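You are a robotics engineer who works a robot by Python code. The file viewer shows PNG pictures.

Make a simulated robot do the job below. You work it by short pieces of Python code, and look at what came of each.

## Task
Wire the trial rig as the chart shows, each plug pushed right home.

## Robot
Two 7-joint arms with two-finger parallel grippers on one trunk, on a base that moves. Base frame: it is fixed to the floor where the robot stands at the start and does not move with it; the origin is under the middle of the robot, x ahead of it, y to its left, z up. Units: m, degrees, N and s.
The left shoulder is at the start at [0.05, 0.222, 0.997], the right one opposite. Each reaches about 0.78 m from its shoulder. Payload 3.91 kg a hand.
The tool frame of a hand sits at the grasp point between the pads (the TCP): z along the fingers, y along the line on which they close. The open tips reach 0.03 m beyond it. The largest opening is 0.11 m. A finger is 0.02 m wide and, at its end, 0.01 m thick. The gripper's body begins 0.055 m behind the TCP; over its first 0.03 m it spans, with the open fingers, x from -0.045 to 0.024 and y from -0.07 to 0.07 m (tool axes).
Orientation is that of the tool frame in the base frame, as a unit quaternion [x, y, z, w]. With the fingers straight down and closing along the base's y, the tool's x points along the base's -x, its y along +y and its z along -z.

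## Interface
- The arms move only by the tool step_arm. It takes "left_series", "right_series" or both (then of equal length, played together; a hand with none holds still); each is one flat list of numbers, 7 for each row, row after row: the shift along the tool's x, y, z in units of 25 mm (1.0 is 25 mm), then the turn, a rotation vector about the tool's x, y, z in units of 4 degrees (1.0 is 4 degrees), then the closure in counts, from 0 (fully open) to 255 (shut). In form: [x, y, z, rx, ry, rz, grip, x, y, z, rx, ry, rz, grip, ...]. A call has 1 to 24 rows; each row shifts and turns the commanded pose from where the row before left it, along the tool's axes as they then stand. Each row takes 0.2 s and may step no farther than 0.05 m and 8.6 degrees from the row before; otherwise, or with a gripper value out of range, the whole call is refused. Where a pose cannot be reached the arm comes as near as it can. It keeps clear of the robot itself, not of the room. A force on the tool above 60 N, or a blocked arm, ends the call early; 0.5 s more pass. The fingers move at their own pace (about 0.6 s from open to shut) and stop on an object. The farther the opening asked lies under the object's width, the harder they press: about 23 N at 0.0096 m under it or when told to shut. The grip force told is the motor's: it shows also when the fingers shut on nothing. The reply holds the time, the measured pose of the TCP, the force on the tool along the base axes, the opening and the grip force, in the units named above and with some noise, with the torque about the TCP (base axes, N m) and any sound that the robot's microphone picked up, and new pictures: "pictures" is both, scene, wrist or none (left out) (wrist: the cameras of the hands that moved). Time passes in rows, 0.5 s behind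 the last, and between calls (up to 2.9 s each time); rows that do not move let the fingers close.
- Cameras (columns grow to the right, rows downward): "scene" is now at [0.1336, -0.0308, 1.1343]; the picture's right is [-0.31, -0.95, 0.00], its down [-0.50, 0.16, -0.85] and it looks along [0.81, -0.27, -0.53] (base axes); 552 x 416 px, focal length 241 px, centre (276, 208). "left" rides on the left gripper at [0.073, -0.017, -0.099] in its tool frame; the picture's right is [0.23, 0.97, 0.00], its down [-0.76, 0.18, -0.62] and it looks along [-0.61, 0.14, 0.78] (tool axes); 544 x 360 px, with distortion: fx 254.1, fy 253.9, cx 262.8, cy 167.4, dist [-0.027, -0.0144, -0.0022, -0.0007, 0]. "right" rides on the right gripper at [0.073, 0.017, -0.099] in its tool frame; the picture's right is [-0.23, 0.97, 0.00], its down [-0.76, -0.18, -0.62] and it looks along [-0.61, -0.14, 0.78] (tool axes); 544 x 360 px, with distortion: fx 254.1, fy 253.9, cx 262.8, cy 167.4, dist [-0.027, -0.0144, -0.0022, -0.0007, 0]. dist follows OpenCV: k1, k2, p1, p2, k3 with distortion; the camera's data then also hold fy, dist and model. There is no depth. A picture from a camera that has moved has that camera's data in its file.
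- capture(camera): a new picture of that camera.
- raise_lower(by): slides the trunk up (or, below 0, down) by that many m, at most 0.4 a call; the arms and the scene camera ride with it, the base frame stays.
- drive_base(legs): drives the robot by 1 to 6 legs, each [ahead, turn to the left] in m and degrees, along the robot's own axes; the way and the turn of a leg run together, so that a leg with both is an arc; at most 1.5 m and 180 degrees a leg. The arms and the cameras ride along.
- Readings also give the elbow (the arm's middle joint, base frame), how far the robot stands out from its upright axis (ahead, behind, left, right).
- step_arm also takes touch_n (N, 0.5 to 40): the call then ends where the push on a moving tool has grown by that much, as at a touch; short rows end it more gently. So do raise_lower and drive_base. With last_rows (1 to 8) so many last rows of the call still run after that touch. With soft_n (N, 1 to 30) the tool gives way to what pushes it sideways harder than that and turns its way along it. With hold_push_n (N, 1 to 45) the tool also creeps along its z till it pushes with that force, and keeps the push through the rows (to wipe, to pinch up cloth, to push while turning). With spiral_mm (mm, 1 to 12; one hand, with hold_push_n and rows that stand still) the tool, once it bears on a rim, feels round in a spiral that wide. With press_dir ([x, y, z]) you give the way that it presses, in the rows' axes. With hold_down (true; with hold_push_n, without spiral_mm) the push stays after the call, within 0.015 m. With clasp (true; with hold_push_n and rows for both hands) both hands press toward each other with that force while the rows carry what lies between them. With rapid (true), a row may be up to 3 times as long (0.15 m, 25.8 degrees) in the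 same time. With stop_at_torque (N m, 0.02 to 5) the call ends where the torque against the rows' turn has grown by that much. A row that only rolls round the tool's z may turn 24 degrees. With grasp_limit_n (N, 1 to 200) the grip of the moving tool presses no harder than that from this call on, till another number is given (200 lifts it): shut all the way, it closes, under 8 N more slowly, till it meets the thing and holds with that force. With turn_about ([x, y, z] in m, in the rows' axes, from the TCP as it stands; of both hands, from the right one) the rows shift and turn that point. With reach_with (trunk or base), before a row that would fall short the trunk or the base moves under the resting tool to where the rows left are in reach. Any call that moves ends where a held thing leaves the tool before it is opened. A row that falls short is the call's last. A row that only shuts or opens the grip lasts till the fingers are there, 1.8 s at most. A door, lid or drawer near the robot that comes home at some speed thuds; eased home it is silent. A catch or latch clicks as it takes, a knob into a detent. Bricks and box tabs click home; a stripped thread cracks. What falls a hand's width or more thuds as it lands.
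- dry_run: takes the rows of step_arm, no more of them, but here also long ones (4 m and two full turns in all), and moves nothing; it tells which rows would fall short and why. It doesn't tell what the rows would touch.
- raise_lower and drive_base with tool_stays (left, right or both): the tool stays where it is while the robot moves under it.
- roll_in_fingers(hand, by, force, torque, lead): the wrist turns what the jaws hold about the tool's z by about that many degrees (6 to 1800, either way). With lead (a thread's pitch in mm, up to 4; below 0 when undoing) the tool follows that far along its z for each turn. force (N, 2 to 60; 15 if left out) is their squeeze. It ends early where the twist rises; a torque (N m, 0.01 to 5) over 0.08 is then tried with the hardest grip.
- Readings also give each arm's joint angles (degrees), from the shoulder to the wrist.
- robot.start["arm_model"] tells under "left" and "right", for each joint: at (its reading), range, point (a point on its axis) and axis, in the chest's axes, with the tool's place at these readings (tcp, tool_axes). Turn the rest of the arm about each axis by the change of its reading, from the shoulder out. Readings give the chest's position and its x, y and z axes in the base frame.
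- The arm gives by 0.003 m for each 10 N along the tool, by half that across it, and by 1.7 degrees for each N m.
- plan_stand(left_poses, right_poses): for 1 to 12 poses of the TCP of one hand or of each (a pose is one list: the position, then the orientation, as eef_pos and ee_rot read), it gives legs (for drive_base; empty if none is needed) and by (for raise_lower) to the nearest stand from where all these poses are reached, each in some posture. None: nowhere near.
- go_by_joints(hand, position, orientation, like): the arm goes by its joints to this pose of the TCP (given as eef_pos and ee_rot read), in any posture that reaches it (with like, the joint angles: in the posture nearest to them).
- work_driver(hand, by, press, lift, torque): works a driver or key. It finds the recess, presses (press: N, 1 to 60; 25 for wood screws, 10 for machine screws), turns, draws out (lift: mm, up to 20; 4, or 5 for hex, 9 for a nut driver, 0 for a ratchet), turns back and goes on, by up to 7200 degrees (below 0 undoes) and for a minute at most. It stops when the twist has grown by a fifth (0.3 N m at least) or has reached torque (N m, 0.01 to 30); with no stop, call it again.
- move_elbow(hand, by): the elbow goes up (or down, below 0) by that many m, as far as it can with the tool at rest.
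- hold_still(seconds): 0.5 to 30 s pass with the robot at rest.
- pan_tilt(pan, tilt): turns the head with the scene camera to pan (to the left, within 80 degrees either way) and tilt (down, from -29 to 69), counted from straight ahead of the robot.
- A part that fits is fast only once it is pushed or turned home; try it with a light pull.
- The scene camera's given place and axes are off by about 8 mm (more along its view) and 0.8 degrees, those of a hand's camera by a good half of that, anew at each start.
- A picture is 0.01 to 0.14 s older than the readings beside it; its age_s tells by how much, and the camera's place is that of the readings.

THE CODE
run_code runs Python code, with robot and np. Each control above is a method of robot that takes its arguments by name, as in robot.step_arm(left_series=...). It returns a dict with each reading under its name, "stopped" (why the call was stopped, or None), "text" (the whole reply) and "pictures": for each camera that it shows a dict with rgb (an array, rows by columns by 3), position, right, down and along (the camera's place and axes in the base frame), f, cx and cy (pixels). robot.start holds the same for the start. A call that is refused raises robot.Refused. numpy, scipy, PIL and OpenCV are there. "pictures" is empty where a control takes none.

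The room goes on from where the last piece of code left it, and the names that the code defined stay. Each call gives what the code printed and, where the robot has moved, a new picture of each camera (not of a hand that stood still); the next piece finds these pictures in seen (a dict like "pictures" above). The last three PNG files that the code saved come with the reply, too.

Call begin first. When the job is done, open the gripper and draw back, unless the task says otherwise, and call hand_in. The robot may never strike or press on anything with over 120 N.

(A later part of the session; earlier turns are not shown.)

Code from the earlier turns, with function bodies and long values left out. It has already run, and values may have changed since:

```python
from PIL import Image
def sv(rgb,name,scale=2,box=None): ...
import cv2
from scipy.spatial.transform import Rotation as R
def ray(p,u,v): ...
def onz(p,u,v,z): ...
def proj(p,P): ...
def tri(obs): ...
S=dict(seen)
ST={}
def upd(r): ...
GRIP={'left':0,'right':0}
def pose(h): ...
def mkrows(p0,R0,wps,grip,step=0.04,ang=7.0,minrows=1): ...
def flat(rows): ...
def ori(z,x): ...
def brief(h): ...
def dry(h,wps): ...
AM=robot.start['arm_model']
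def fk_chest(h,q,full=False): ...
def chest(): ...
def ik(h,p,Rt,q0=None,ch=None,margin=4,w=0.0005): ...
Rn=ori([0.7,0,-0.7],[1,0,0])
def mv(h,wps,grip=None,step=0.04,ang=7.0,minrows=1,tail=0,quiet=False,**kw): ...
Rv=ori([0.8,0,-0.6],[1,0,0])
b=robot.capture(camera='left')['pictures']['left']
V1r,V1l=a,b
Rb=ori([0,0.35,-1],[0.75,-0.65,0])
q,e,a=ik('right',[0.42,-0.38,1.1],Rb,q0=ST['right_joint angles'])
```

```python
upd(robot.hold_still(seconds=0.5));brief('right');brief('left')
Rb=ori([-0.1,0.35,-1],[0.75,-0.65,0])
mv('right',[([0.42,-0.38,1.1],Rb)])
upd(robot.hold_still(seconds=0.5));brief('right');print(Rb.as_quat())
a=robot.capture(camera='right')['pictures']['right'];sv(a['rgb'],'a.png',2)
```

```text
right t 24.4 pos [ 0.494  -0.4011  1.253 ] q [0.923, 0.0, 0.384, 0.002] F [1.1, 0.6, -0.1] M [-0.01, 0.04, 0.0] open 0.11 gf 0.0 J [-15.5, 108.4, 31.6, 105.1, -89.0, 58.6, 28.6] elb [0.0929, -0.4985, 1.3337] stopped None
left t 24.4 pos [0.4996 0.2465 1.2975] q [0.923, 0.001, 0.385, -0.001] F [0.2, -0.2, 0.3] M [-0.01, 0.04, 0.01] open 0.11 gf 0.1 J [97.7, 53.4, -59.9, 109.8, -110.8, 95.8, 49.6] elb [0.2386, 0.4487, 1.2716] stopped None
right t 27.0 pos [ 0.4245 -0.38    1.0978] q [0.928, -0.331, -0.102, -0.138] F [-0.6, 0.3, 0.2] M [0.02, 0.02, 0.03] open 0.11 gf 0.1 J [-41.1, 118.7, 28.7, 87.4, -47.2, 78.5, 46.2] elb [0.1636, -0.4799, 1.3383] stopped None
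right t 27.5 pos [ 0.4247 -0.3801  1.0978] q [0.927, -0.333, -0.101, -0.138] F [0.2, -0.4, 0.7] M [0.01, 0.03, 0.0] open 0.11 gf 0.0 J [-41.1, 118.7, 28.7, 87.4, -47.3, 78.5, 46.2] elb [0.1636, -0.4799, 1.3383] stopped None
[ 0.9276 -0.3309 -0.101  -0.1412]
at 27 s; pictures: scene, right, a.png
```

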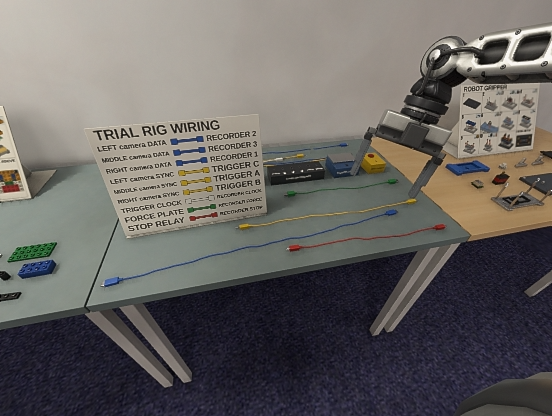

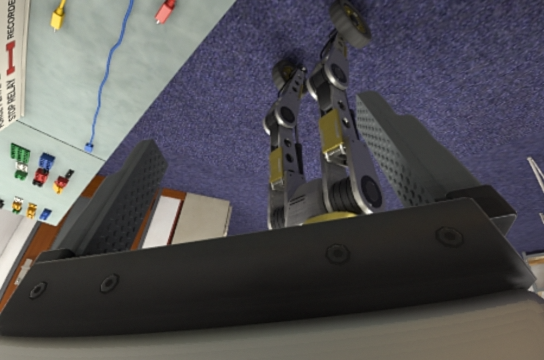

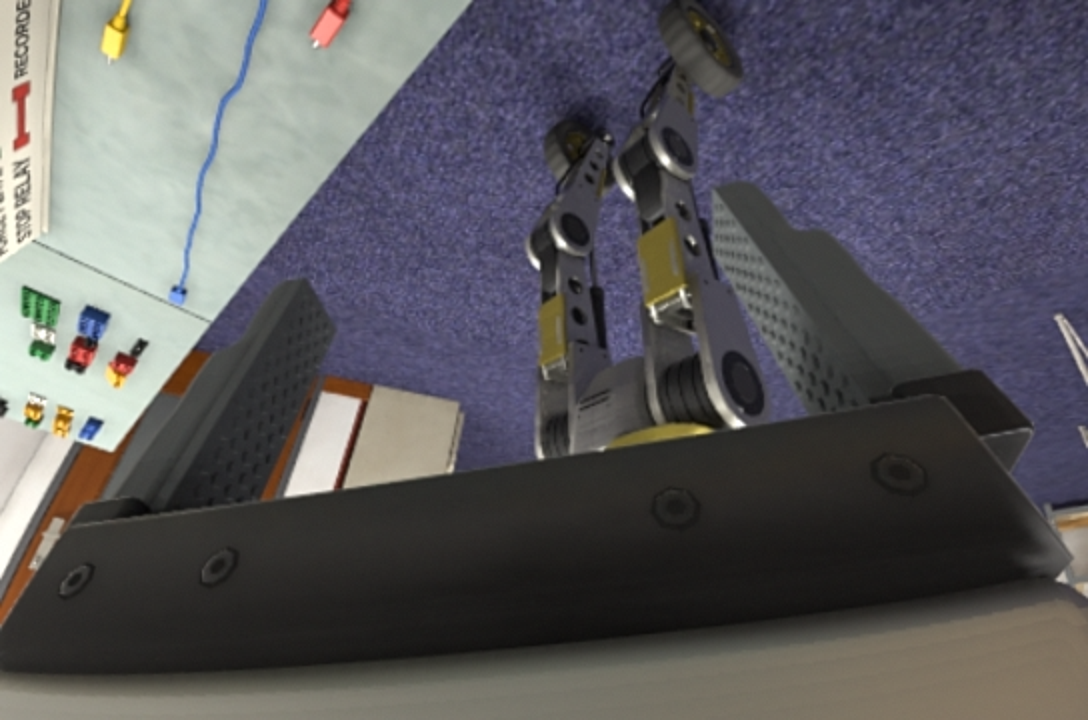

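```python
B1=a
Rb=ori([-0.5,0.75,-0.8],[0.0,0,-1])
Rb=ori([-0.45,0.8,-0.55],[0.3,-0.5,-1])
print(dry('right',[([0.33,-0.33,1.0],Rb)]))
Rb2=ori([-0.1,0.5,-0.8],[0.3,0.2,1])
for RR in (Rb,Rb2):
  print(RR.apply([-0.61,-0.14,0.78]), ik('right',[0.33,-0.33,1.0],RR,q0=ST['right_joint angles']))
```

```text
every row is in reach
[-0.3677  0.9217  0.124 ] (array([-61.99  , 121.0609,  16.7298,  84.9118, -12.0324,  83.1153,
        40.0837]), np.float64(3.288789431793908e-06), np.float64(0.0009779539132289661))
[-0.3971 -0.0644 -0.9156] (array([-47.8584,  95.5738,  30.123 , 109.0936, -57.891 ,  68.5515,
       -63.2311]), np.float64(1.4803899177466778e-06), np.float64(0.0009002591903364844))
at 27 s; pictures: scene
```

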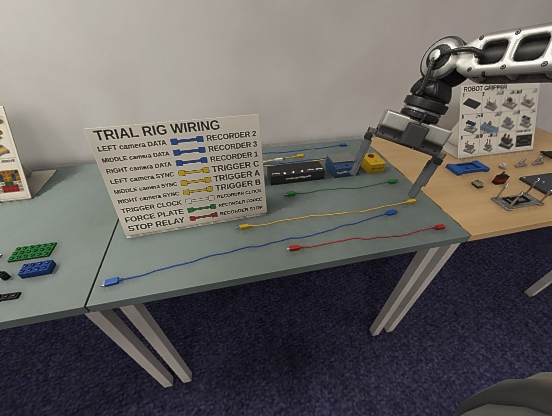

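```python
Rb=ori([-0.3,0.7,-0.7],[0.3,-0.5,-1])
mv('right',[([0.30,-0.36,1.0],Rb)])
a=robot.capture(camera='right')['pictures']['right'];B2=a
def draw(p,pts,name,scale=3,lines=(),box=None,col=(255,0,0)):
    im=cv2.resize(p['rgb'],None,fx=scale,fy=scale,interpolation=cv2.INTER_CUBIC).copy()
    for L in lines:
        uv=(proj(p,L)+0.5)*scale-0.5
        cv2.polylines(im,[np.round(uv*16).astype(np.int32)],False,col,1,cv2.LINE_AA,4)
    if len(pts):
        for uv in (proj(p,pts)+0.5)*scale-0.5:
            cv2.circle(im,(int(round(uv[0]*16)),int(round(uv[1]*16))),32,col,-1,cv2.LINE_AA,4)
    if box: im=im[int(box[1]*scale):int(box[3]*scale),int(box[0]*scale):int(box[2]*scale)]
    Image.fromarray(im).save(name)
draw(a,[],'a.png',2,lines=[[[x,y,0.81] for y in np.linspace(-0.2,0.2,9)] for x in (0.1,0.15,0.2,0.25)])
```

```text
right t 29.1 pos [ 0.3    -0.358   1.0017] q [0.781, -0.476, -0.329, -0.235] F [1.5, 0.5, -0.3] M [-0.02, 0.01, 0.01] open 0.11 gf 0.0 J [-43.4, 98.4, 17.4, 97.0, -39.6, 80.6, 57.7] elb [0.0986, -0.5172, 1.2606] stopped None
at 29 s; pictures: scene, right, a.png
```

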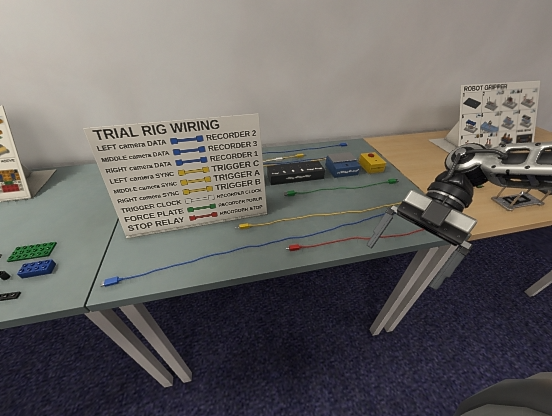

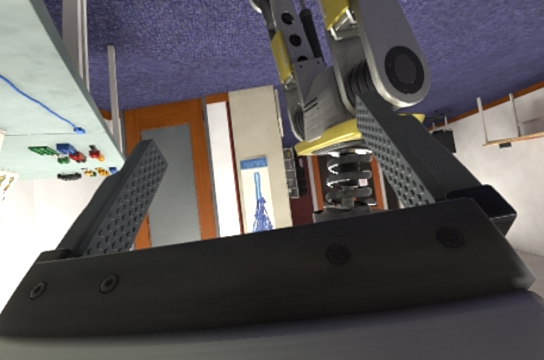

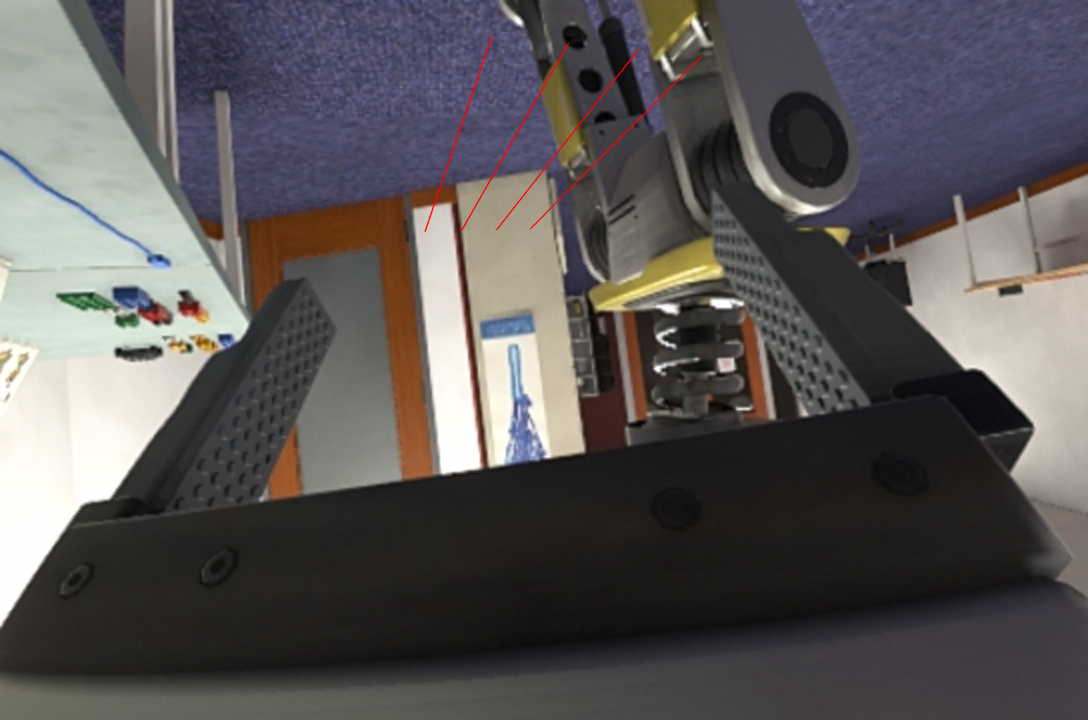

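```python
mv('right',[([0.42,-0.40,1.2],ori([0.2,0,-1],[1,0,0])),([0.5,-0.4,1.25],Rn)])
V2r=robot.capture(camera='right')['pictures']['right'];V2l=robot.capture(camera='left')['pictures']['left']
def d3(u,v): return ((u+0.5)/3-0.5,(v+0.5)/3-0.5)
pairs=dict(
 blueFarL=((277,266),(797,232)), blueFarR=((1335,128),(1539,498)), yelFarL=((272,319),(790,281)), yelFarR=((990,246),(1358,490)),
 whL=((396,318),(917,340)),whR=((848,279),(1273,471)), blu2L=((235,367),(740,311)),blu2R=((1323,257),(1521,579)),
 yel2L=((393,364),(910,383)),yel2R=((1190,291),(1460,571)),
 camL_fl=((88,517),(666,426)),camL_bl=((97,447),(684,365)),camM_fl=((193,508),(794,464)),camR_fl=((309,498),(913,497)),
 stopbtn=((1488,357),(1603,681)),stopsock=((1503,429),(1600,726)),rec2=((875,435),(1307,608)),rec3=((931,432),(1339,619)),
 tabBL=((207,231),(709,152)),tabBR=((1505,52),(1618,492)))
for k,(a_,b_) in pairs.items():
    X,e=tri([(V1r,*d3(*a_)),(V1l,*d3(*b_))]);print(k,X,np.round(e[0],4))
sv(V2r['rgb'],'a.png',3)
```

```text
right t 32.8 pos [ 0.5002 -0.3989  1.2509] q [0.925, 0.002, 0.379, -0.001] F [-0.1, 0.3, -0.8] M [0.01, 0.0, 0.0] open 0.11 gf 0.0 J [-22.0, 107.7, 38.6, 104.0, -89.8, 60.0, 28.1] elb [0.1034, -0.503, 1.3265] stopped None
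blueFarL [1.1174 0.1186 0.8355] 0.0022
blueFarR [ 1.0297 -0.7082  0.8221] 0.0031
yelFarL [1.0665 0.1185 0.8377] 0.0034
yelFarR [ 0.9912 -0.4593  0.8274] 0.0028
whL [1.0392 0.0013 0.8359] 0.003
whR [ 0.9887 -0.3576  0.8314] 0.0041
blu2L [1.0312 0.1557 0.8348] 0.0027
blu2R [ 0.9354 -0.6691  0.8228] 0.0035
yel2L [0.9985 0.0034 0.836 ] 0.0026
yel2R [ 0.9283 -0.5788  0.8282] 0.0042
camL_fl [0.8917 0.1955 0.9114] 0.0044
camL_bl [0.9406 0.1909 0.9131] 0.0018
camM_fl [0.8827 0.1037 0.9092] 0.0045
camR_fl [0.8753 0.0137 0.9053] 0.0053
stopbtn [ 0.8345 -0.7123  0.8651] 0.0039
stopsock [ 0.7914 -0.7061  0.8638] 0.0036
rec2 [ 0.8563 -0.3579  0.8662] 0.0034
rec3 [ 0.8519 -0.3921  0.8649] 0.0034
tabBL [1.1819 0.2061 0.8282] 0.0019
tabBR [ 1.063  -0.8425  0.8217] 0.0012
at 33 s; pictures: scene, right, a.png
```

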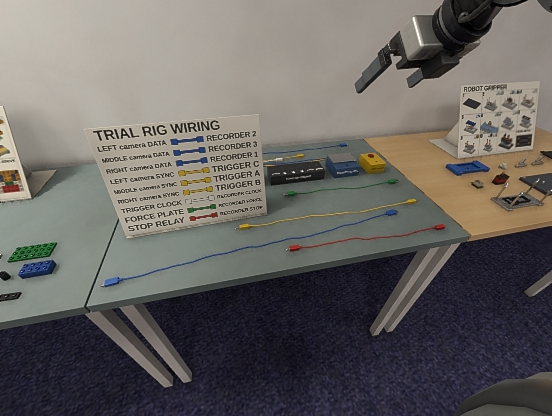

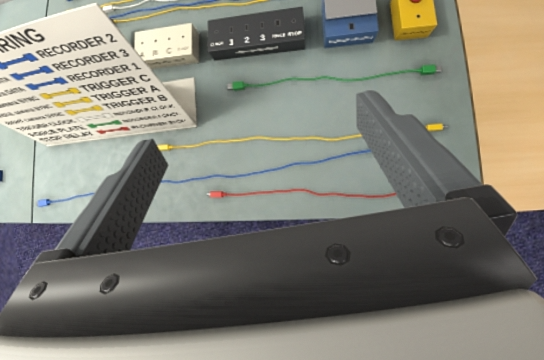

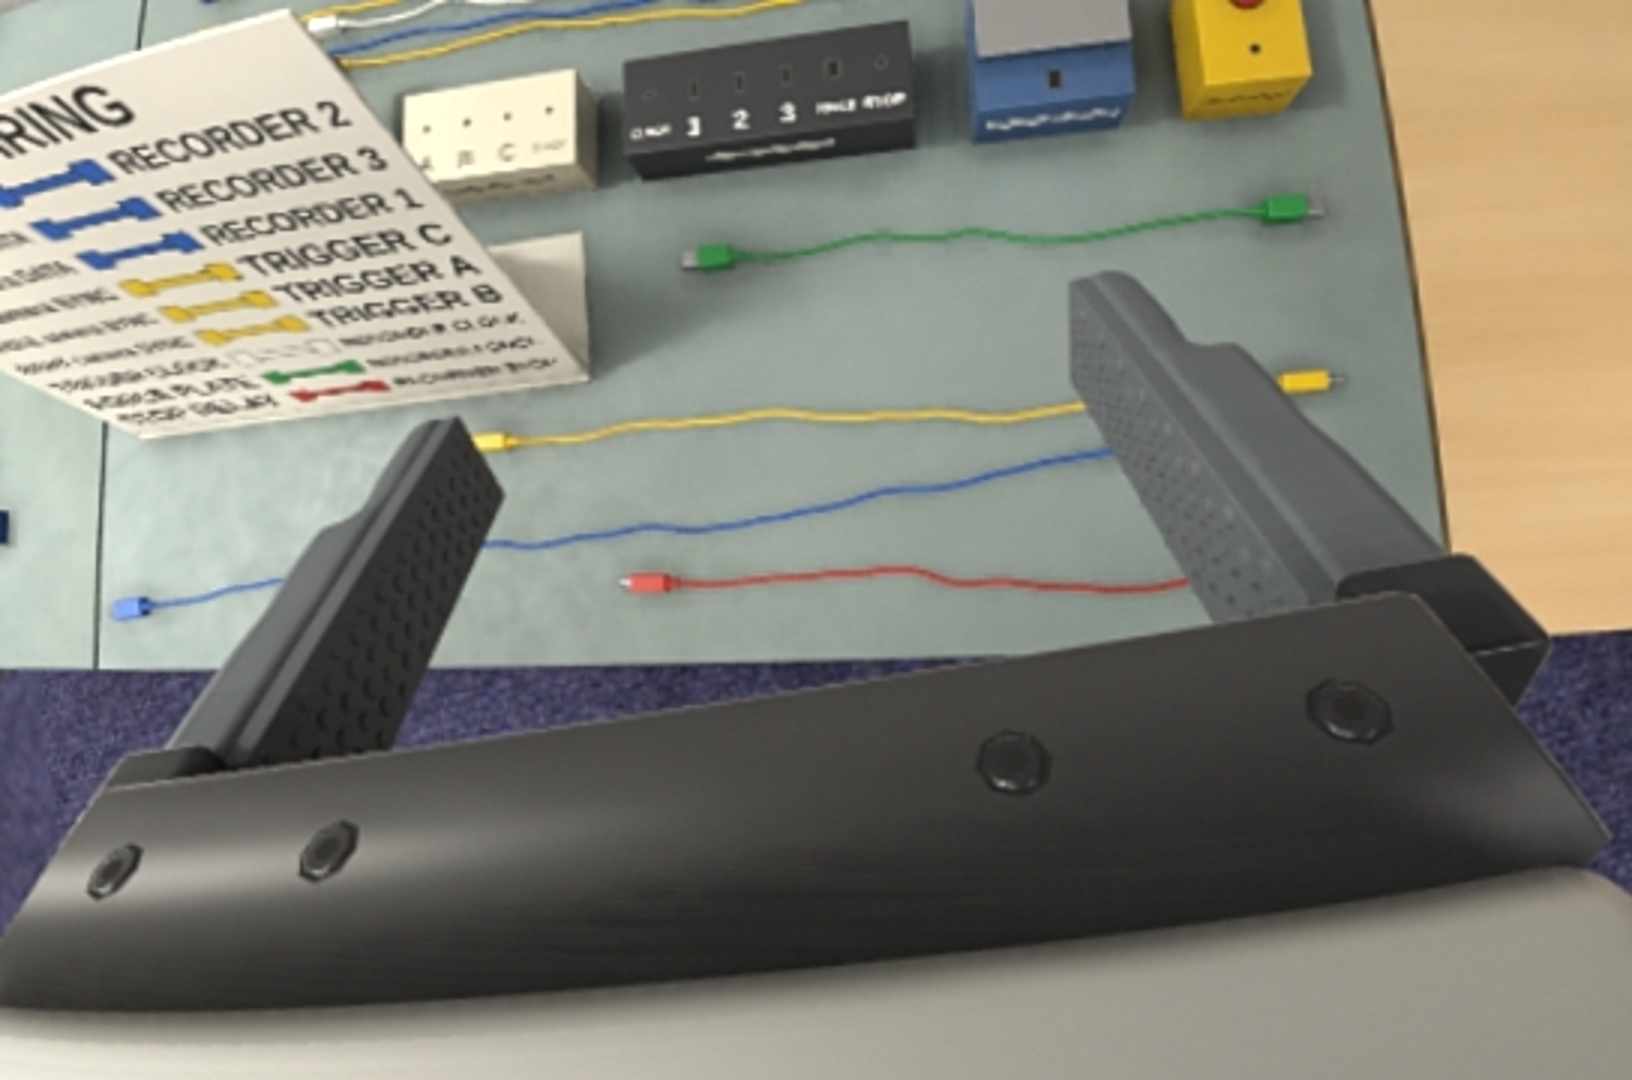

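```python
import time
TH=-6.5
RT=R.from_euler('z',TH,degrees=True)
def W(u,v=None,z=None):
    return RT.apply(np.array(u,float) if v is None else np.array([u,v,z],float))
def T(p): return RT.inv().apply(np.array(p,float))
def d2(u,v): return ((u+0.5)/2-0.5,(v+0.5)/2-0.5)
for k,a_,b_ in (('hipR',(740,378),(806,137)),('yellow top front R',(655,310),(665,65)),('yellow L',(550,372),(572,172)),('pelvis slot',(595,403),(622,208))):
    print(k,tri([(B1,*d2(*a_)),(B2,*d2(*b_))]))
print('wheel',onz(B1,*d2(705,45),0.1),onz(B1,*d2(575,150),0.1))
for k,p,uv in (('edge',V2r,(97,668)),('edge',V2r,(600,660)),('edge',V2r,(1000,650)),('edge',V2r,(1600,630)),('chartFL',V2r,(140,437)),('chartFR',V2r,(588,380)),('chartBR',V2r,(582,233)),('chartBR',V1r,(681,584)),('gusset',V1r,(570,598))):
    print(k,T(onz(p,*d3(*uv),0.822)))
print('TR',T(tri([(V2r,*d3(290,10)),(V1r,*d3(425,570)),(V1l,*d3(1480,720))])[0]), T(tri([(V2r,*d3(290,10)),(V1l,*d3(1480,720))])[0]))
print('TL',T(tri([(S['scene'],71.5,141),(V1l,*d3(601,502)),(S['left'],331,233)])[0]))
for k,(a_,b_) in pairs.items():
    X,e=tri([(V1r,*d3(*a_)),(V1l,*d3(*b_))]);print(k,T(X))
```

```text
hipR (array([-0.0355, -0.1548,  0.8411]), [0.0001730218911500414, 0.00017302189114997617])
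yellow top front R (array([ 0.0457, -0.0886,  0.7428]), [0.0023374023242615414, 0.0023374023242615414])
yellow L (array([0.0489, 0.1376, 0.7549]), [0.004506007223760722, 0.0045060072237607315])
pelvis slot (array([0.0413, 0.0304, 0.8426]), [0.0046900031753548555, 0.0046900031753546465])
wheel [-0.0178 -0.179   0.1   ] [0.0129 0.1832 0.1   ]
edge [0.4745 0.3487 0.822 ]
edge [ 0.4745 -0.1237  0.822 ]
edge [ 0.4733 -0.4165  0.822 ]
edge [ 0.468  -0.8051  0.822 ]
chartFL [0.6776 0.3086 0.822 ]
chartFR [ 0.6908 -0.1183  0.822 ]
chartBR [ 0.8118 -0.1149  0.822 ]
chartBR [ 0.8067 -0.1186  0.822 ]
gusset [ 0.8005 -0.0369  0.822 ]
TR [ 0.7736 -0.1258  1.1178] [ 0.7744 -0.1184  1.1226]
TL [0.7623 0.2944 1.1173]
blueFarL [1.0968 0.2443 0.8355]
blueFarR [ 1.1032 -0.5871  0.8221]
yelFarL [1.0462 0.2385 0.8377]
yelFarR [ 1.0369 -0.3442  0.8274]
whL [1.0324 0.1189 0.8359]
whR [ 1.0228 -0.2433  0.8314]
blu2L [1.007  0.2714 0.8348]
blu2R [ 1.0051 -0.5589  0.8228]
yel2L [0.9917 0.1164 0.836 ]
yel2R [ 0.9878 -0.47    0.8282]
camL_fl [0.8638 0.2952 0.9114]
camL_bl [0.9129 0.2962 0.9131]
camM_fl [0.8652 0.2029 0.9092]
camR_fl [0.8681 0.1127 0.9053]
stopbtn [ 0.9098 -0.6133  0.8651]
stopsock [ 0.8663 -0.612   0.8638]
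rec2 [ 0.8913 -0.2586  0.8662]
rec3 [ 0.8908 -0.2932  0.8649]
tabBL [1.151  0.3386 0.8282]
tabBR [ 1.1515 -0.7167  0.8217]
at 33 s; pictures: none, as the robot has not moved
```

```python
def base():
    x,y,hd=ST['robot x, y, heading'];t=T([x,y,0]);return np.array([t[0],t[1],hd-TH])
def wrap(a): return (a+180)%360-180
def goto_legs(u,v,hd,back=False):
    b=base();d=np.array([u,v])-b[:2];L=np.linalg.norm(d);a=np.degrees(np.arctan2(d[1],d[0]))
    if back: a+=180;L=-L
    return [[0,float(wrap(a-b[2]))],[float(L),0],[0,float(wrap(hd-a))]]
legs=goto_legs(0.24,-0.05,0);print(legs)
r=upd(robot.drive_base(legs=legs));print(r['text']);print(base())
r=upd(robot.pan_tilt(pan=-10,tilt=45))
```

```text
[[0, -17.636645141108005], [0.24273505024477227, 0], [0, 11.236645141108]]
t: 36.7
left_eef_pos: [0.7532, 0.1102, 1.2983]
left_ee_rot: [0.922, -0.053, 0.384, 0.021]
left_wrist_force: [-0.2, 0.8, 0.8]
left_moment: [0.0, -0.02, -0.02]
left_opening: 0.11
left_grasp_force: 0.0
left_joint angles: [97.7, 53.4, -59.9, 109.8, -110.8, 95.9, 49.7]
left_elbow: [0.5214, 0.3445, 1.2717]
right_eef_pos: [0.6787, -0.5307, 1.2508]
right_ee_rot: [0.922, -0.053, 0.382, 0.023]
right_wrist_force: [0.5, 0.6, 0.4]
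right_moment: [0.02, 0.01, 0.02]
right_opening: 0.11
right_grasp_force: 0.0
right_joint angles: [-21.9, 107.6, 38.4, 104.1, -90.1, 59.7, 28.4]
right_elbow: [0.274, -0.5854, 1.3248]
trunk travel left (down, up): [-0.48, 0.003]
robot x, y, heading: [0.2315, -0.0775, -6.9]
stands out: [0.529, 0.293, 0.523, 0.569]
chest position: [0.2293, -0.0729, 1.2377]
chest axes: [[0.9928, -0.1199, 0.0001], [0.1199, 0.9928, -0.0002], [0.0, 0.0002, 1.0]]
head pan, tilt: [-19.9, 41.9]
[ 0.2388 -0.0508 -0.4   ]
at 38 s; pictures: scene, right, left
```

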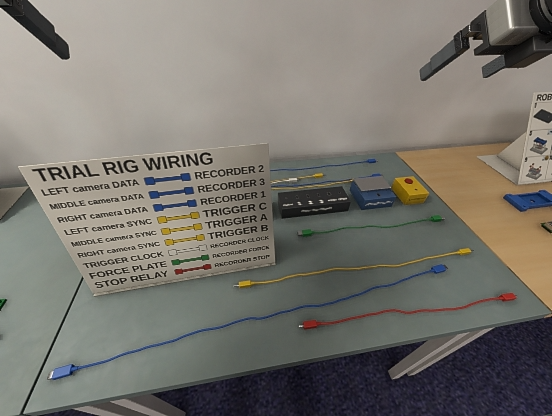

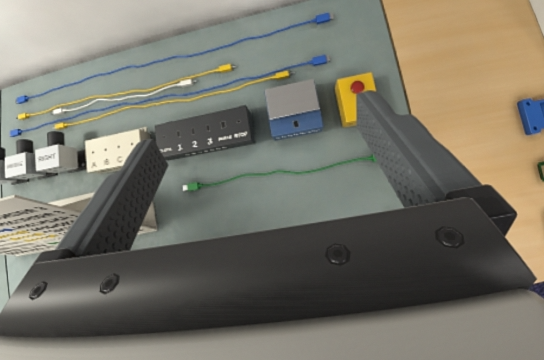

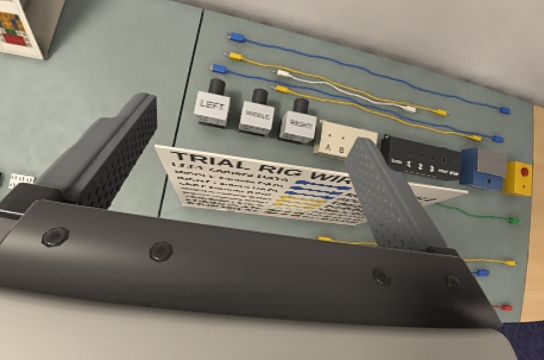

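```python
CAL={'left':np.zeros(6),'right':np.zeros(6),'scene':np.zeros(6)}
def tpic(p,cam):
    q=dict(p);q['cam']=cam
    q['raw_t']=T(p['position']);M=np.stack([T(p['right']),T(p['down']),T(p['along'])],1)
    q['raw_R']=R.from_matrix(M)
    return recal(q)
def recal(q,c=None):
    c=CAL[q['cam']] if c is None else c
    Rm=(q['raw_R']*R.from_rotvec(c[:3])).as_matrix()
    q['position']=q['raw_t']+q['raw_R'].apply(c[3:6]);q['right'],q['down'],q['along']=Rm.T
    return q
def cap(cam):
    r=robot.capture(camera=cam)
    q=tpic(r['pictures'][cam],cam)
    return q
def pose(h):
    return T(ST[h+'_eef_pos']),RT.inv()*R.from_quat(ST[h+'_ee_rot'])
def chest():
    return T(ST['chest position']),RT.inv().as_matrix()@np.array(ST['chest axes']).T
def brief(h):
    p,Rm=pose(h);M=Rm.as_matrix()
    print(h,'t',ST['t'],'p',p,'z',M[:,2].round(3),'x',M[:,0].round(3),'F',T(ST[h+'_wrist_force']).round(1),'M',T(ST[h+'_moment']).round(2),'open',ST[h+'_opening'],'gf',ST[h+'_grasp_force'],'J',np.round(ST[h+'_joint angles']).astype(int),'elb',T(ST[h+'_elbow']).round(3),'stopped',ST['stopped'])
r=robot.capture(camera='right');print(r.keys());print(r['text'])
L=[]
for i in range(6):
    q=cap('right');L.append(np.r_[q['raw_t'],q['raw_R'].as_rotvec()])
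print(np.array(L))
L=[]
for i in range(6):
    upd(robot.hold_still(seconds=0.5));p,Rm=pose('right');L.append(np.r_[p,Rm.as_rotvec()])
print(np.array(L))
```

```text
dict_keys(['stopped', 'text', 'taken', 'pictures'])
taken
[[ 0.7158 -0.4668  1.3725 -1.899   2.2612  0.0406]
 [ 0.7158 -0.4668  1.3725 -1.899   2.2612  0.0406]
 [ 0.7158 -0.4668  1.3725 -1.899   2.2612  0.0406]
 [ 0.7158 -0.4668  1.3725 -1.899   2.2612  0.0406]
 [ 0.7158 -0.4668  1.3725 -1.899   2.2612  0.0406]
 [ 0.7158 -0.4668  1.3725 -1.899   2.2612  0.0406]]
[[ 0.7345 -0.4505  1.2506  2.9017  0.0011  1.2023]
 [ 0.7345 -0.4505  1.2506  2.9017  0.0011  1.2023]
 [ 0.7345 -0.4505  1.2506  2.9017  0.0011  1.2023]
 [ 0.7345 -0.4505  1.2506  2.9017  0.0011  1.2023]
 [ 0.7345 -0.4505  1.2506  2.9017  0.0011  1.2023]
 [ 0.7345 -0.4505  1.2506  2.9017  0.0011  1.2023]]
at 41 s; pictures: scene
```

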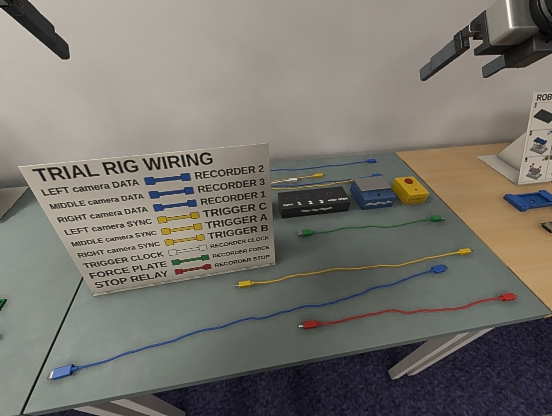

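```python
def tool(az,tilt,roll=0):
    # fingers point 'tilt' deg from straight down toward azimuth az (0=+u, 90=+v); camera on the upper/far side; roll about tool z
    return R.from_euler('z',az,degrees=True)*R.from_euler('y',-tilt,degrees=True)*ori([0,0,-1],[1,0,0])*R.from_euler('z',roll,degrees=True)
def err(h,p,Rt):
    p0,R0=pose(h);return np.linalg.norm(p0-p),np.degrees((R0.inv()*Rt).magnitude())
def go(h,wps,fix=1,check=True,quiet=False,**kw):
    if check:
        t=dry(h,wps)
        if 'every row is in reach' not in t:
            print('DRY:',t);raise RuntimeError('not in reach')
    r=mv(h,wps,quiet=True,**kw)
    p,Rt=wps[-1]
    for i in range(fix):
        e,a=err(h,p,Rt)
        if r['stopped'] or (e<0.0008 and a<0.4):break
        r=mv(h,[wps[-1]],quiet=True)
    if not quiet or r['stopped']: brief(h)
    return r
def up(p,name='a.png',scale=3,box=None): sv(p['rgb'],name,scale,box)
print(tool(0,45).as_matrix())
go('right',[([0.80,-0.32,1.05],tool(0,45)),([0.84,-0.30,0.94],tool(0,45))])
CV={'right':[],'left':[]}
a=cap('right');CV['right'].append(a);up(a,box=(0,0,544,240))
b=cap('right');print(np.abs(a['rgb'].astype(float)-b['rgb']).mean())
```

```text
[[ 0.7071  0.      0.7071]
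 [ 0.     -1.      0.    ]
 [ 0.7071  0.     -0.7071]]
DRY: right hand would fall short: row 5 (row 5: joint 1, 2 at its end (1 is at the shoulder); short by 0.049 m and 0.0 degrees; another posture of the arm reaches the last pose; with reach_with the robot looks for a place from which the rows are in reach)
Traceback (most recent call last):
  File "code17", line 22, in <module>
    go('right',[([0.80,-0.32,1.05],tool(0,45)),([0.84,-0.30,0.94],tool(0,45))])
    ~~^^^^^^^^^^^^^^^^^^^^^^^^^^^^^^^^^^^^^^^^^^^^^^^^^^^^^^^^^^^^^^^^^^^^^^^^^
  File "code17", line 11, in go
    print('DRY:',t);raise RuntimeError('not in reach')
                    ^^^^^^^^^^^^^^^^^^^^^^^^^^^^^^^^^^
RuntimeError: not in reach
at 41 s; pictures: scene
```

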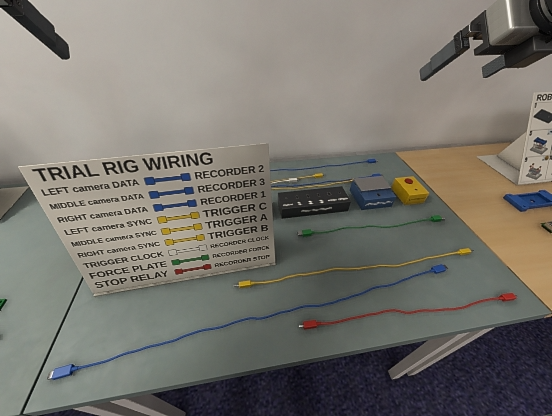

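```python
rng_=np.random.default_rng(0)
def margin(h,q):
    rg=np.array(AM[h]['range']);m=np.minimum(q-rg[:,0],rg[:,1]-q);return m
def elbow(h,q,ch=None):
    cp,cR=ch if ch is not None else chest()
    return cp+cR@fk_chest(h,q,True)[2][3]
def sols(h,p,Rt,n=14,ch=None):
    rg=np.array(AM[h]['range']);out=[]
    for i in range(n):
        q0=rg[:,0]+(0.2+0.6*rng_.random(7))*(rg[:,1]-rg[:,0])
        q,e,a=ik(h,p,Rt,q0,ch)
        if e<0.001 and a<0.5: out.append(q)
    out.sort(key=lambda q:-margin(h,q).min())
    return out
t0=time.time()
for q in sols('right',[0.80,-0.32,1.05],tool(0,45),24): print(q.round(0),margin('right',q).min().round(0),elbow('right',q))
print(time.time()-t0)
for h in ('left','right'):
    m=AM[h]
    # axes at zero posture
    ax=[]
    for i in range(7):
        q=np.zeros(7);q[i]=1
        ax.append(R.from_matrix(fk_chest(h,q)[1]@fk_chest(h,np.zeros(7))[1].T).as_rotvec()*57.3)
    print(h,np.round(ax,2).tolist())
```

```text
[  59.   55.  -61.  105.   42.  -66. -131.] 39.0 [ 0.4463 -0.505   1.1522]
[  74.   58.  -79.  105.   45.  -60. -124.] 39.0 [ 0.4509 -0.5128  1.1926]
[  48.   50.  -45.  105.   38.  -71. -138.] 34.0 [ 0.443  -0.4901  1.1146]
[  94.   58. -106.  105. -132.   51.   66.] 32.0 [ 0.4586 -0.5115  1.2459]
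[  79.   59.  -86.  105. -134.   58.   59.] 30.0 [ 0.4527 -0.5137  1.2061]
[  76.   58.  -82.  105. -135.   59.   57.] 29.0 [ 0.4515 -0.5132  1.1973]
[  63.   56.  -65.  105. -137.   64.   51.] 27.0 [ 0.4473 -0.5076  1.162 ]
[  46.   49.  -42.  105. -143.   73.   40.] 21.0 [ 0.4423 -0.4847  1.1046]
[  46.   49.  -42.  105. -143.   73.   40.] 21.0 [ 0.4423 -0.4845  1.1043]
[  44.   47.  -38.  105. -144.   74.   38.] 20.0 [ 0.4417 -0.4784  1.0943]
[  42.   45.  -35.  105. -145.   75.   36.] 19.0 [ 0.4413 -0.4731  1.0864]
[  33.   31.  -17.  105.   26.  -83. -158.] 14.0 [ 0.4409 -0.4199  1.0331]
[  34.   33.  -19.  105. -153.   82.   24.] 11.0 [ 0.4407 -0.427   1.0383]
[  34.   32.  -18.  105. -154.   83.   23.] 10.0 [ 0.4408 -0.4241  1.0361]
[ -59.  133.   38.  105. -131.   36.   85.] 7.0 [ 0.4751 -0.4782  1.3327]
[ 36. -17.  24. 105. -11. -90. 152.] 6.0 [ 0.4692 -0.1903  1.0171]
[ 37. -19.  26. 105. -13. -89. 150.] 4.0 [ 0.471  -0.1819  1.0218]
[ 37. -19.  26. 105. -13. -89. 150.] 4.0 [ 0.471  -0.1819  1.0218]
[ 37. -19.  26. 105. -13. -89. 150.] 4.0 [ 0.471  -0.1819  1.0218]
[  31.   23.  -10.  105. -160.   87.   14.] 4.0 [ 0.4427 -0.3847  1.0126]
[ 37. -19.  26. 105. -13. -89. 150.] 4.0 [ 0.471  -0.1819  1.0218]
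6.434425115585327
left [[0.0, -1.0, 0.0], [1.0, -0.0, 0.0], [-0.0, 0.0, 1.0], [-0.0, -1.0, 0.0], [0.0, 0.0, 1.0], [-0.0, -1.0, 0.0], [0.0, 0.0, 1.0]]
right [[-0.0, -1.0, -0.0], [-1.0, -0.0, -0.0], [-0.0, -0.0, -1.0], [-0.0, -1.0, 0.0], [0.0, -0.0, -1.0], [-0.0, -1.0, 0.0], [0.0, -0.0, -1.0]]
at 41 s; pictures: none, as the robot has not moved
```

```python
E_=np.array([0.02,0,-0.2976]);F_=np.array([-0.02,0,-0.288])
def Ry(a): c,s_=np.cos(a),np.sin(a);return np.array([[c,0,s_],[0,1,0],[-s_,0,c]])
_q4=np.radians(np.linspace(7.9,150,400));_d4=np.array([np.linalg.norm(E_+Ry(-a)@F_) for a in _q4])
PSI=np.radians(np.arange(0,360,6.))
def aik(h,p,Rt,ch=None):
    # returns Q (n,7), elbow (n,3) in table frame, margins, wrist distance
    cp,cR=ch if ch is not None else chest();sg=1 if h=='left' else -1
    Rc=cR.T@(Rt.as_matrix() if isinstance(Rt,R) else Rt);pc=cR.T@(np.array(p)-cp)
    sh=np.array([0.05,sg*0.2222,0]);w=pc-0.19*Rc[:,2]-sh;d=np.linalg.norm(w)
    if d>_d4[0] or d<_d4[-1]: return np.zeros((0,7)),np.zeros((0,3)),np.zeros(0),d
    q4=np.interp(-d,-_d4,_q4);w0=E_+Ry(-q4)@F_
    a1=w0/d;a2=np.array([0,1.,0]);A=np.stack([a1,a2,np.cross(a1,a2)],1)
    b1=w/d;t=np.cross([0,0,1.],b1);t/=np.linalg.norm(t)+1e-12;t2=np.cross(b1,t)
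    b2=np.cos(PSI)[:,None]*t+np.sin(PSI)[:,None]*t2
    B=np.stack([np.broadcast_to(b1,b2.shape),b2,np.cross(b1,b2)],2)
    Ru=B@A.T
    el=cp+(sh+Ru@E_)@cR.T
    Rw=np.transpose(Ru@Ry(-q4),(0,2,1))@(Rc@np.diag([-1.,1,-1]))
    # Ru=Ry(a)Rx(b)Rz(c)
    b=np.arcsin(np.clip(-Ru[:,1,2],-1,1));a=np.arctan2(Ru[:,0,2],Ru[:,2,2]);c=np.arctan2(Ru[:,1,0],Ru[:,1,1])
    f=np.arccos(np.clip(Rw[:,2,2],-1,1));e=np.arctan2(Rw[:,1,2],Rw[:,0,2]);g=np.arctan2(Rw[:,2,1],-Rw[:,2,0])
    Q=[]
    for (A1,B1_,C1) in ((a,b,c),(a+np.pi,np.pi-b,c+np.pi)):
        for (E1,F1,G1) in ((e,f,g),(e+np.pi,-f,g+np.pi)):
            Q.append(np.stack([-A1,sg*B1_,sg*C1,np.full_like(a,q4),sg*E1,-F1,sg*G1],1))
    Q=wrap(np.degrees(np.concatenate(Q)));el=np.tile(el,(4,1))
    rg=np.array(AM[h]['range'])
    mm=np.minimum(Q-rg[:,0],rg[:,1]-Q);m=mm.min(1)
    ok=m>0
    return Q[ok],el[ok],m[ok],d
Q,el,m,d=aik('right',[0.80,-0.32,1.05],tool(0,45));i=np.argmax(m);print(Q[i],el[i],m[i],d)
t,Rm=fk_chest('right',Q[i]);print(chest()[0]+chest()[1]@t,chest()[1]@Rm)
def gj(h,p,Rt,like=None):
    kw={} if like is None else dict(like=[float(x) for x in like])
    r=upd(robot.go_by_joints(hand=h,position=[float(x) for x in W(p)],orientation=[float(x) for x in (RT*Rt).as_quat()],**kw));brief(h);return r
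gj('right',[0.76,-0.40,1.12],tool(0,45),[85,58,-95,105,-125,55,60])
```

```text
[  89.4746   58.2332  -99.4606  105.0766   47.3066  -53.5181 -116.7112] [ 0.4565 -0.513   1.2328] 38.923429053786094 0.38800517817188973
[ 0.8001 -0.3199  1.05  ] [[ 0.7071  0.      0.707 ]
 [-0.0002 -1.      0.0002]
 [ 0.7071 -0.0003 -0.7072]]
right t 44.9 p [ 0.7598 -0.3994  1.1201] z [ 0.708  0.    -0.706] x [ 0.706 -0.004  0.708] F [-0.5 -0.5 -0.4] M [-0.05  0.01  0.02] open 0.11 gf 0.1 J [  78   74  -74  111 -120   59   43] elb [ 0.382 -0.553  1.23 ] stopped None
at 45 s; pictures: scene, right
```

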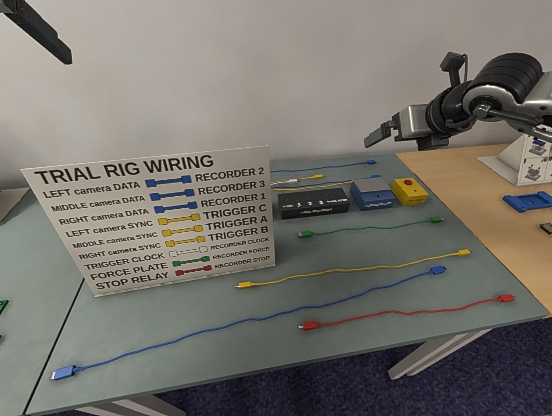

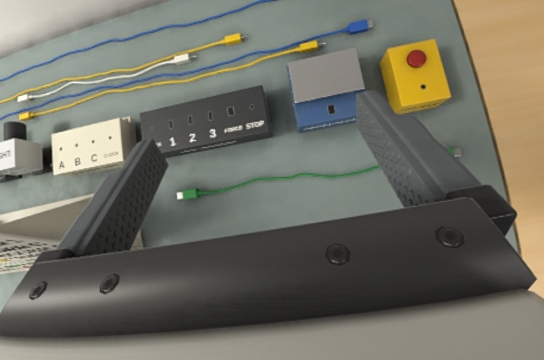

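```python
CV={'right':[],'left':[]}
sc=cap('scene');up(sc,'c.png',5,(350,30,552,170))
go('right',[([0.85,-0.27,0.94],tool(0,45))])
a=cap('right');CV['right'].append(a);up(a,box=(0,0,544,240))
b=cap('right');print(np.abs(a['rgb'].astype(float)-b['rgb']).mean())
print(ST['chest position'])
```

```text
right t 47.7 p [ 0.8512 -0.2688  0.9397] z [ 0.705  0.003 -0.709] x [0.709 0.004 0.705] F [ 0.6 -0.1  0.4] M [ 0.03 -0.02  0.  ] open 0.11 gf 0.0 J [  64   40  -82   84 -148   50   62] elb [ 0.5   -0.448  1.139] stopped None
10.267316857298475
[0.2296, -0.073, 1.2423]
at 48 s; pictures: scene, right, c.png, a.png
```

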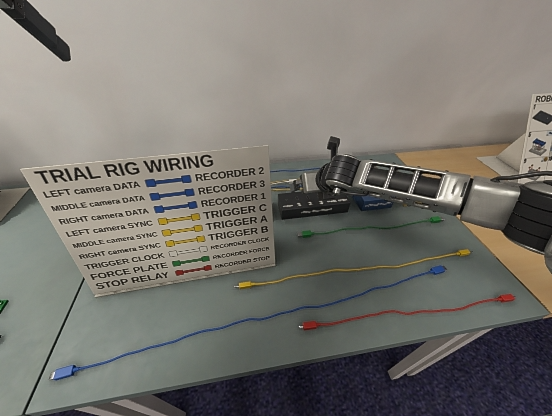

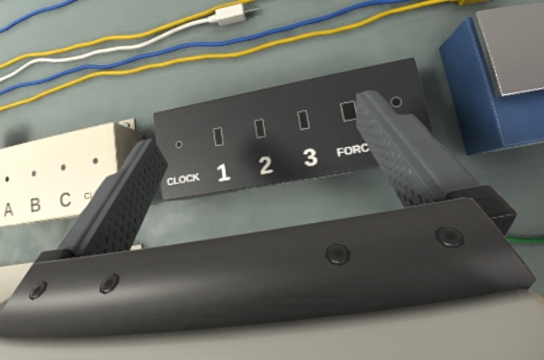

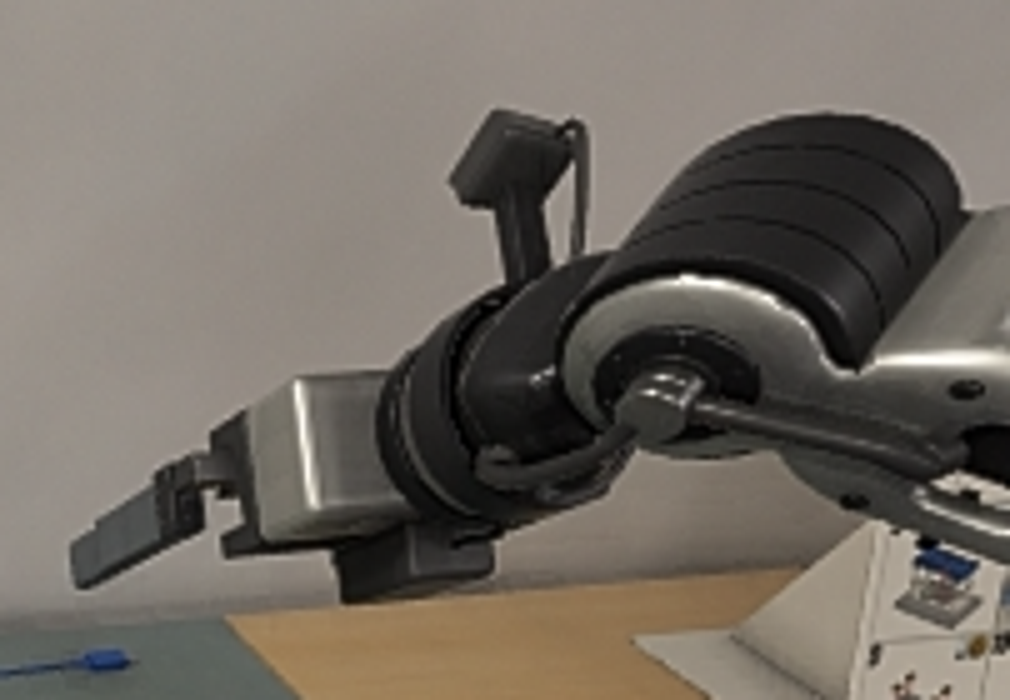

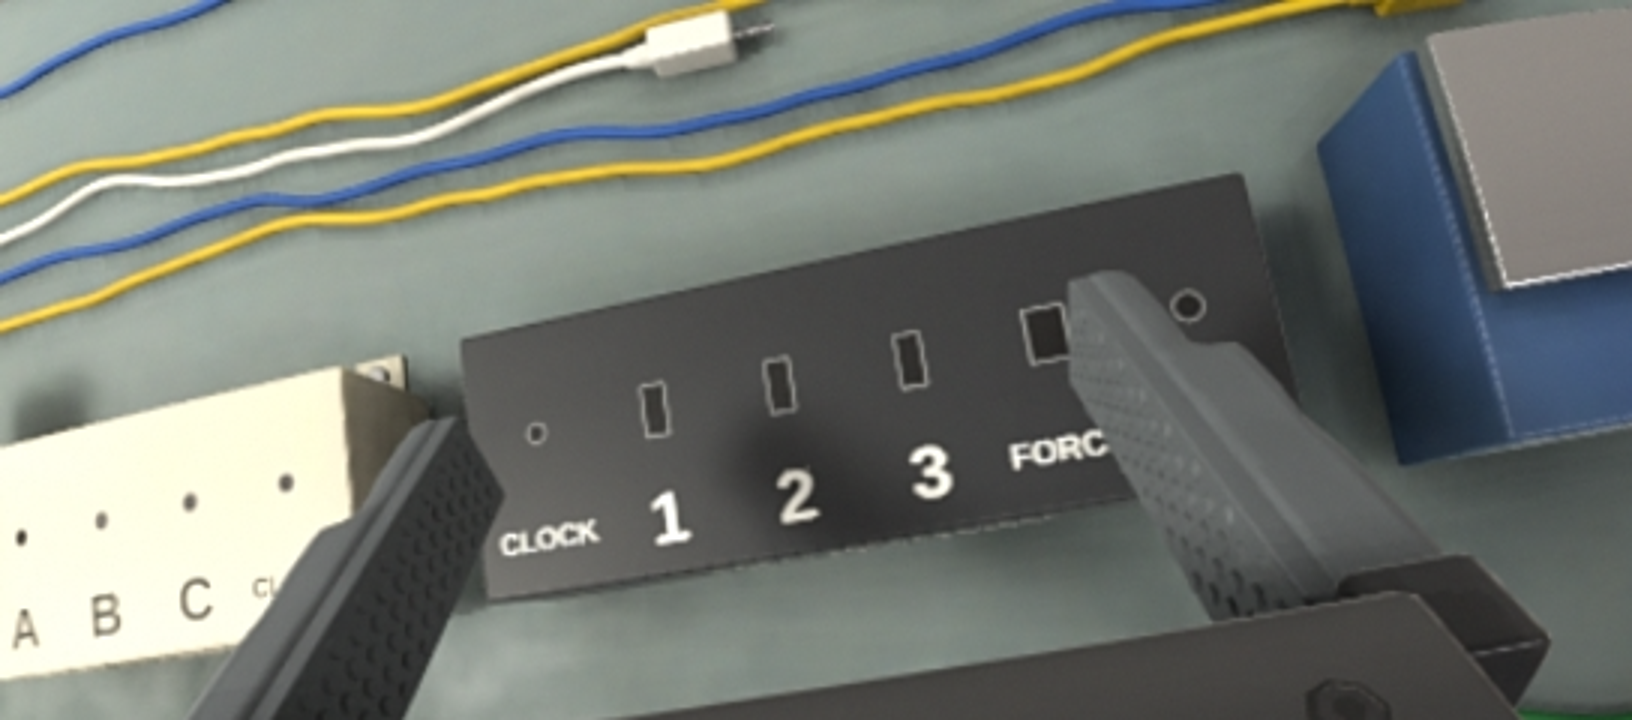

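```python
L=[cap('right') for i in range(4)]
print([np.abs(L[0]['rgb'].astype(float)-x['rgb']).mean().round(2) for x in L],[x['rgb'].mean().round(1) for x in [a,b]+L],[x['age_s'] for x in L])
print(a['raw_t'],b['raw_t'],L[0]['raw_t'])
upd(robot.hold_still(seconds=0.5));c=cap('right');print(np.abs(L[0]['rgb'].astype(float)-c['rgb']).mean(),c['raw_t'])
m=np.mean([x['rgb'] for x in L+[c]],0)
g=(np.clip(m/120,0,1)**0.8*255).astype(np.uint8)
sv(g,'a.png',7,(165,85,405,165))
```

```text
[np.float64(0.0), np.float64(6.23), np.float64(11.2), np.float64(11.05)] [np.float64(111.8), np.float64(101.5), np.float64(106.1), np.float64(112.4), np.float64(117.3), np.float64(117.2)] [0.028, 0.028, 0.028, 0.028]
[ 0.8334 -0.285   1.0605] [ 0.8334 -0.285   1.0605] [ 0.8334 -0.285   1.0605]
1.9850847630718955 [ 0.8333 -0.2852  1.0608]
at 48 s; pictures: scene, a.png
```

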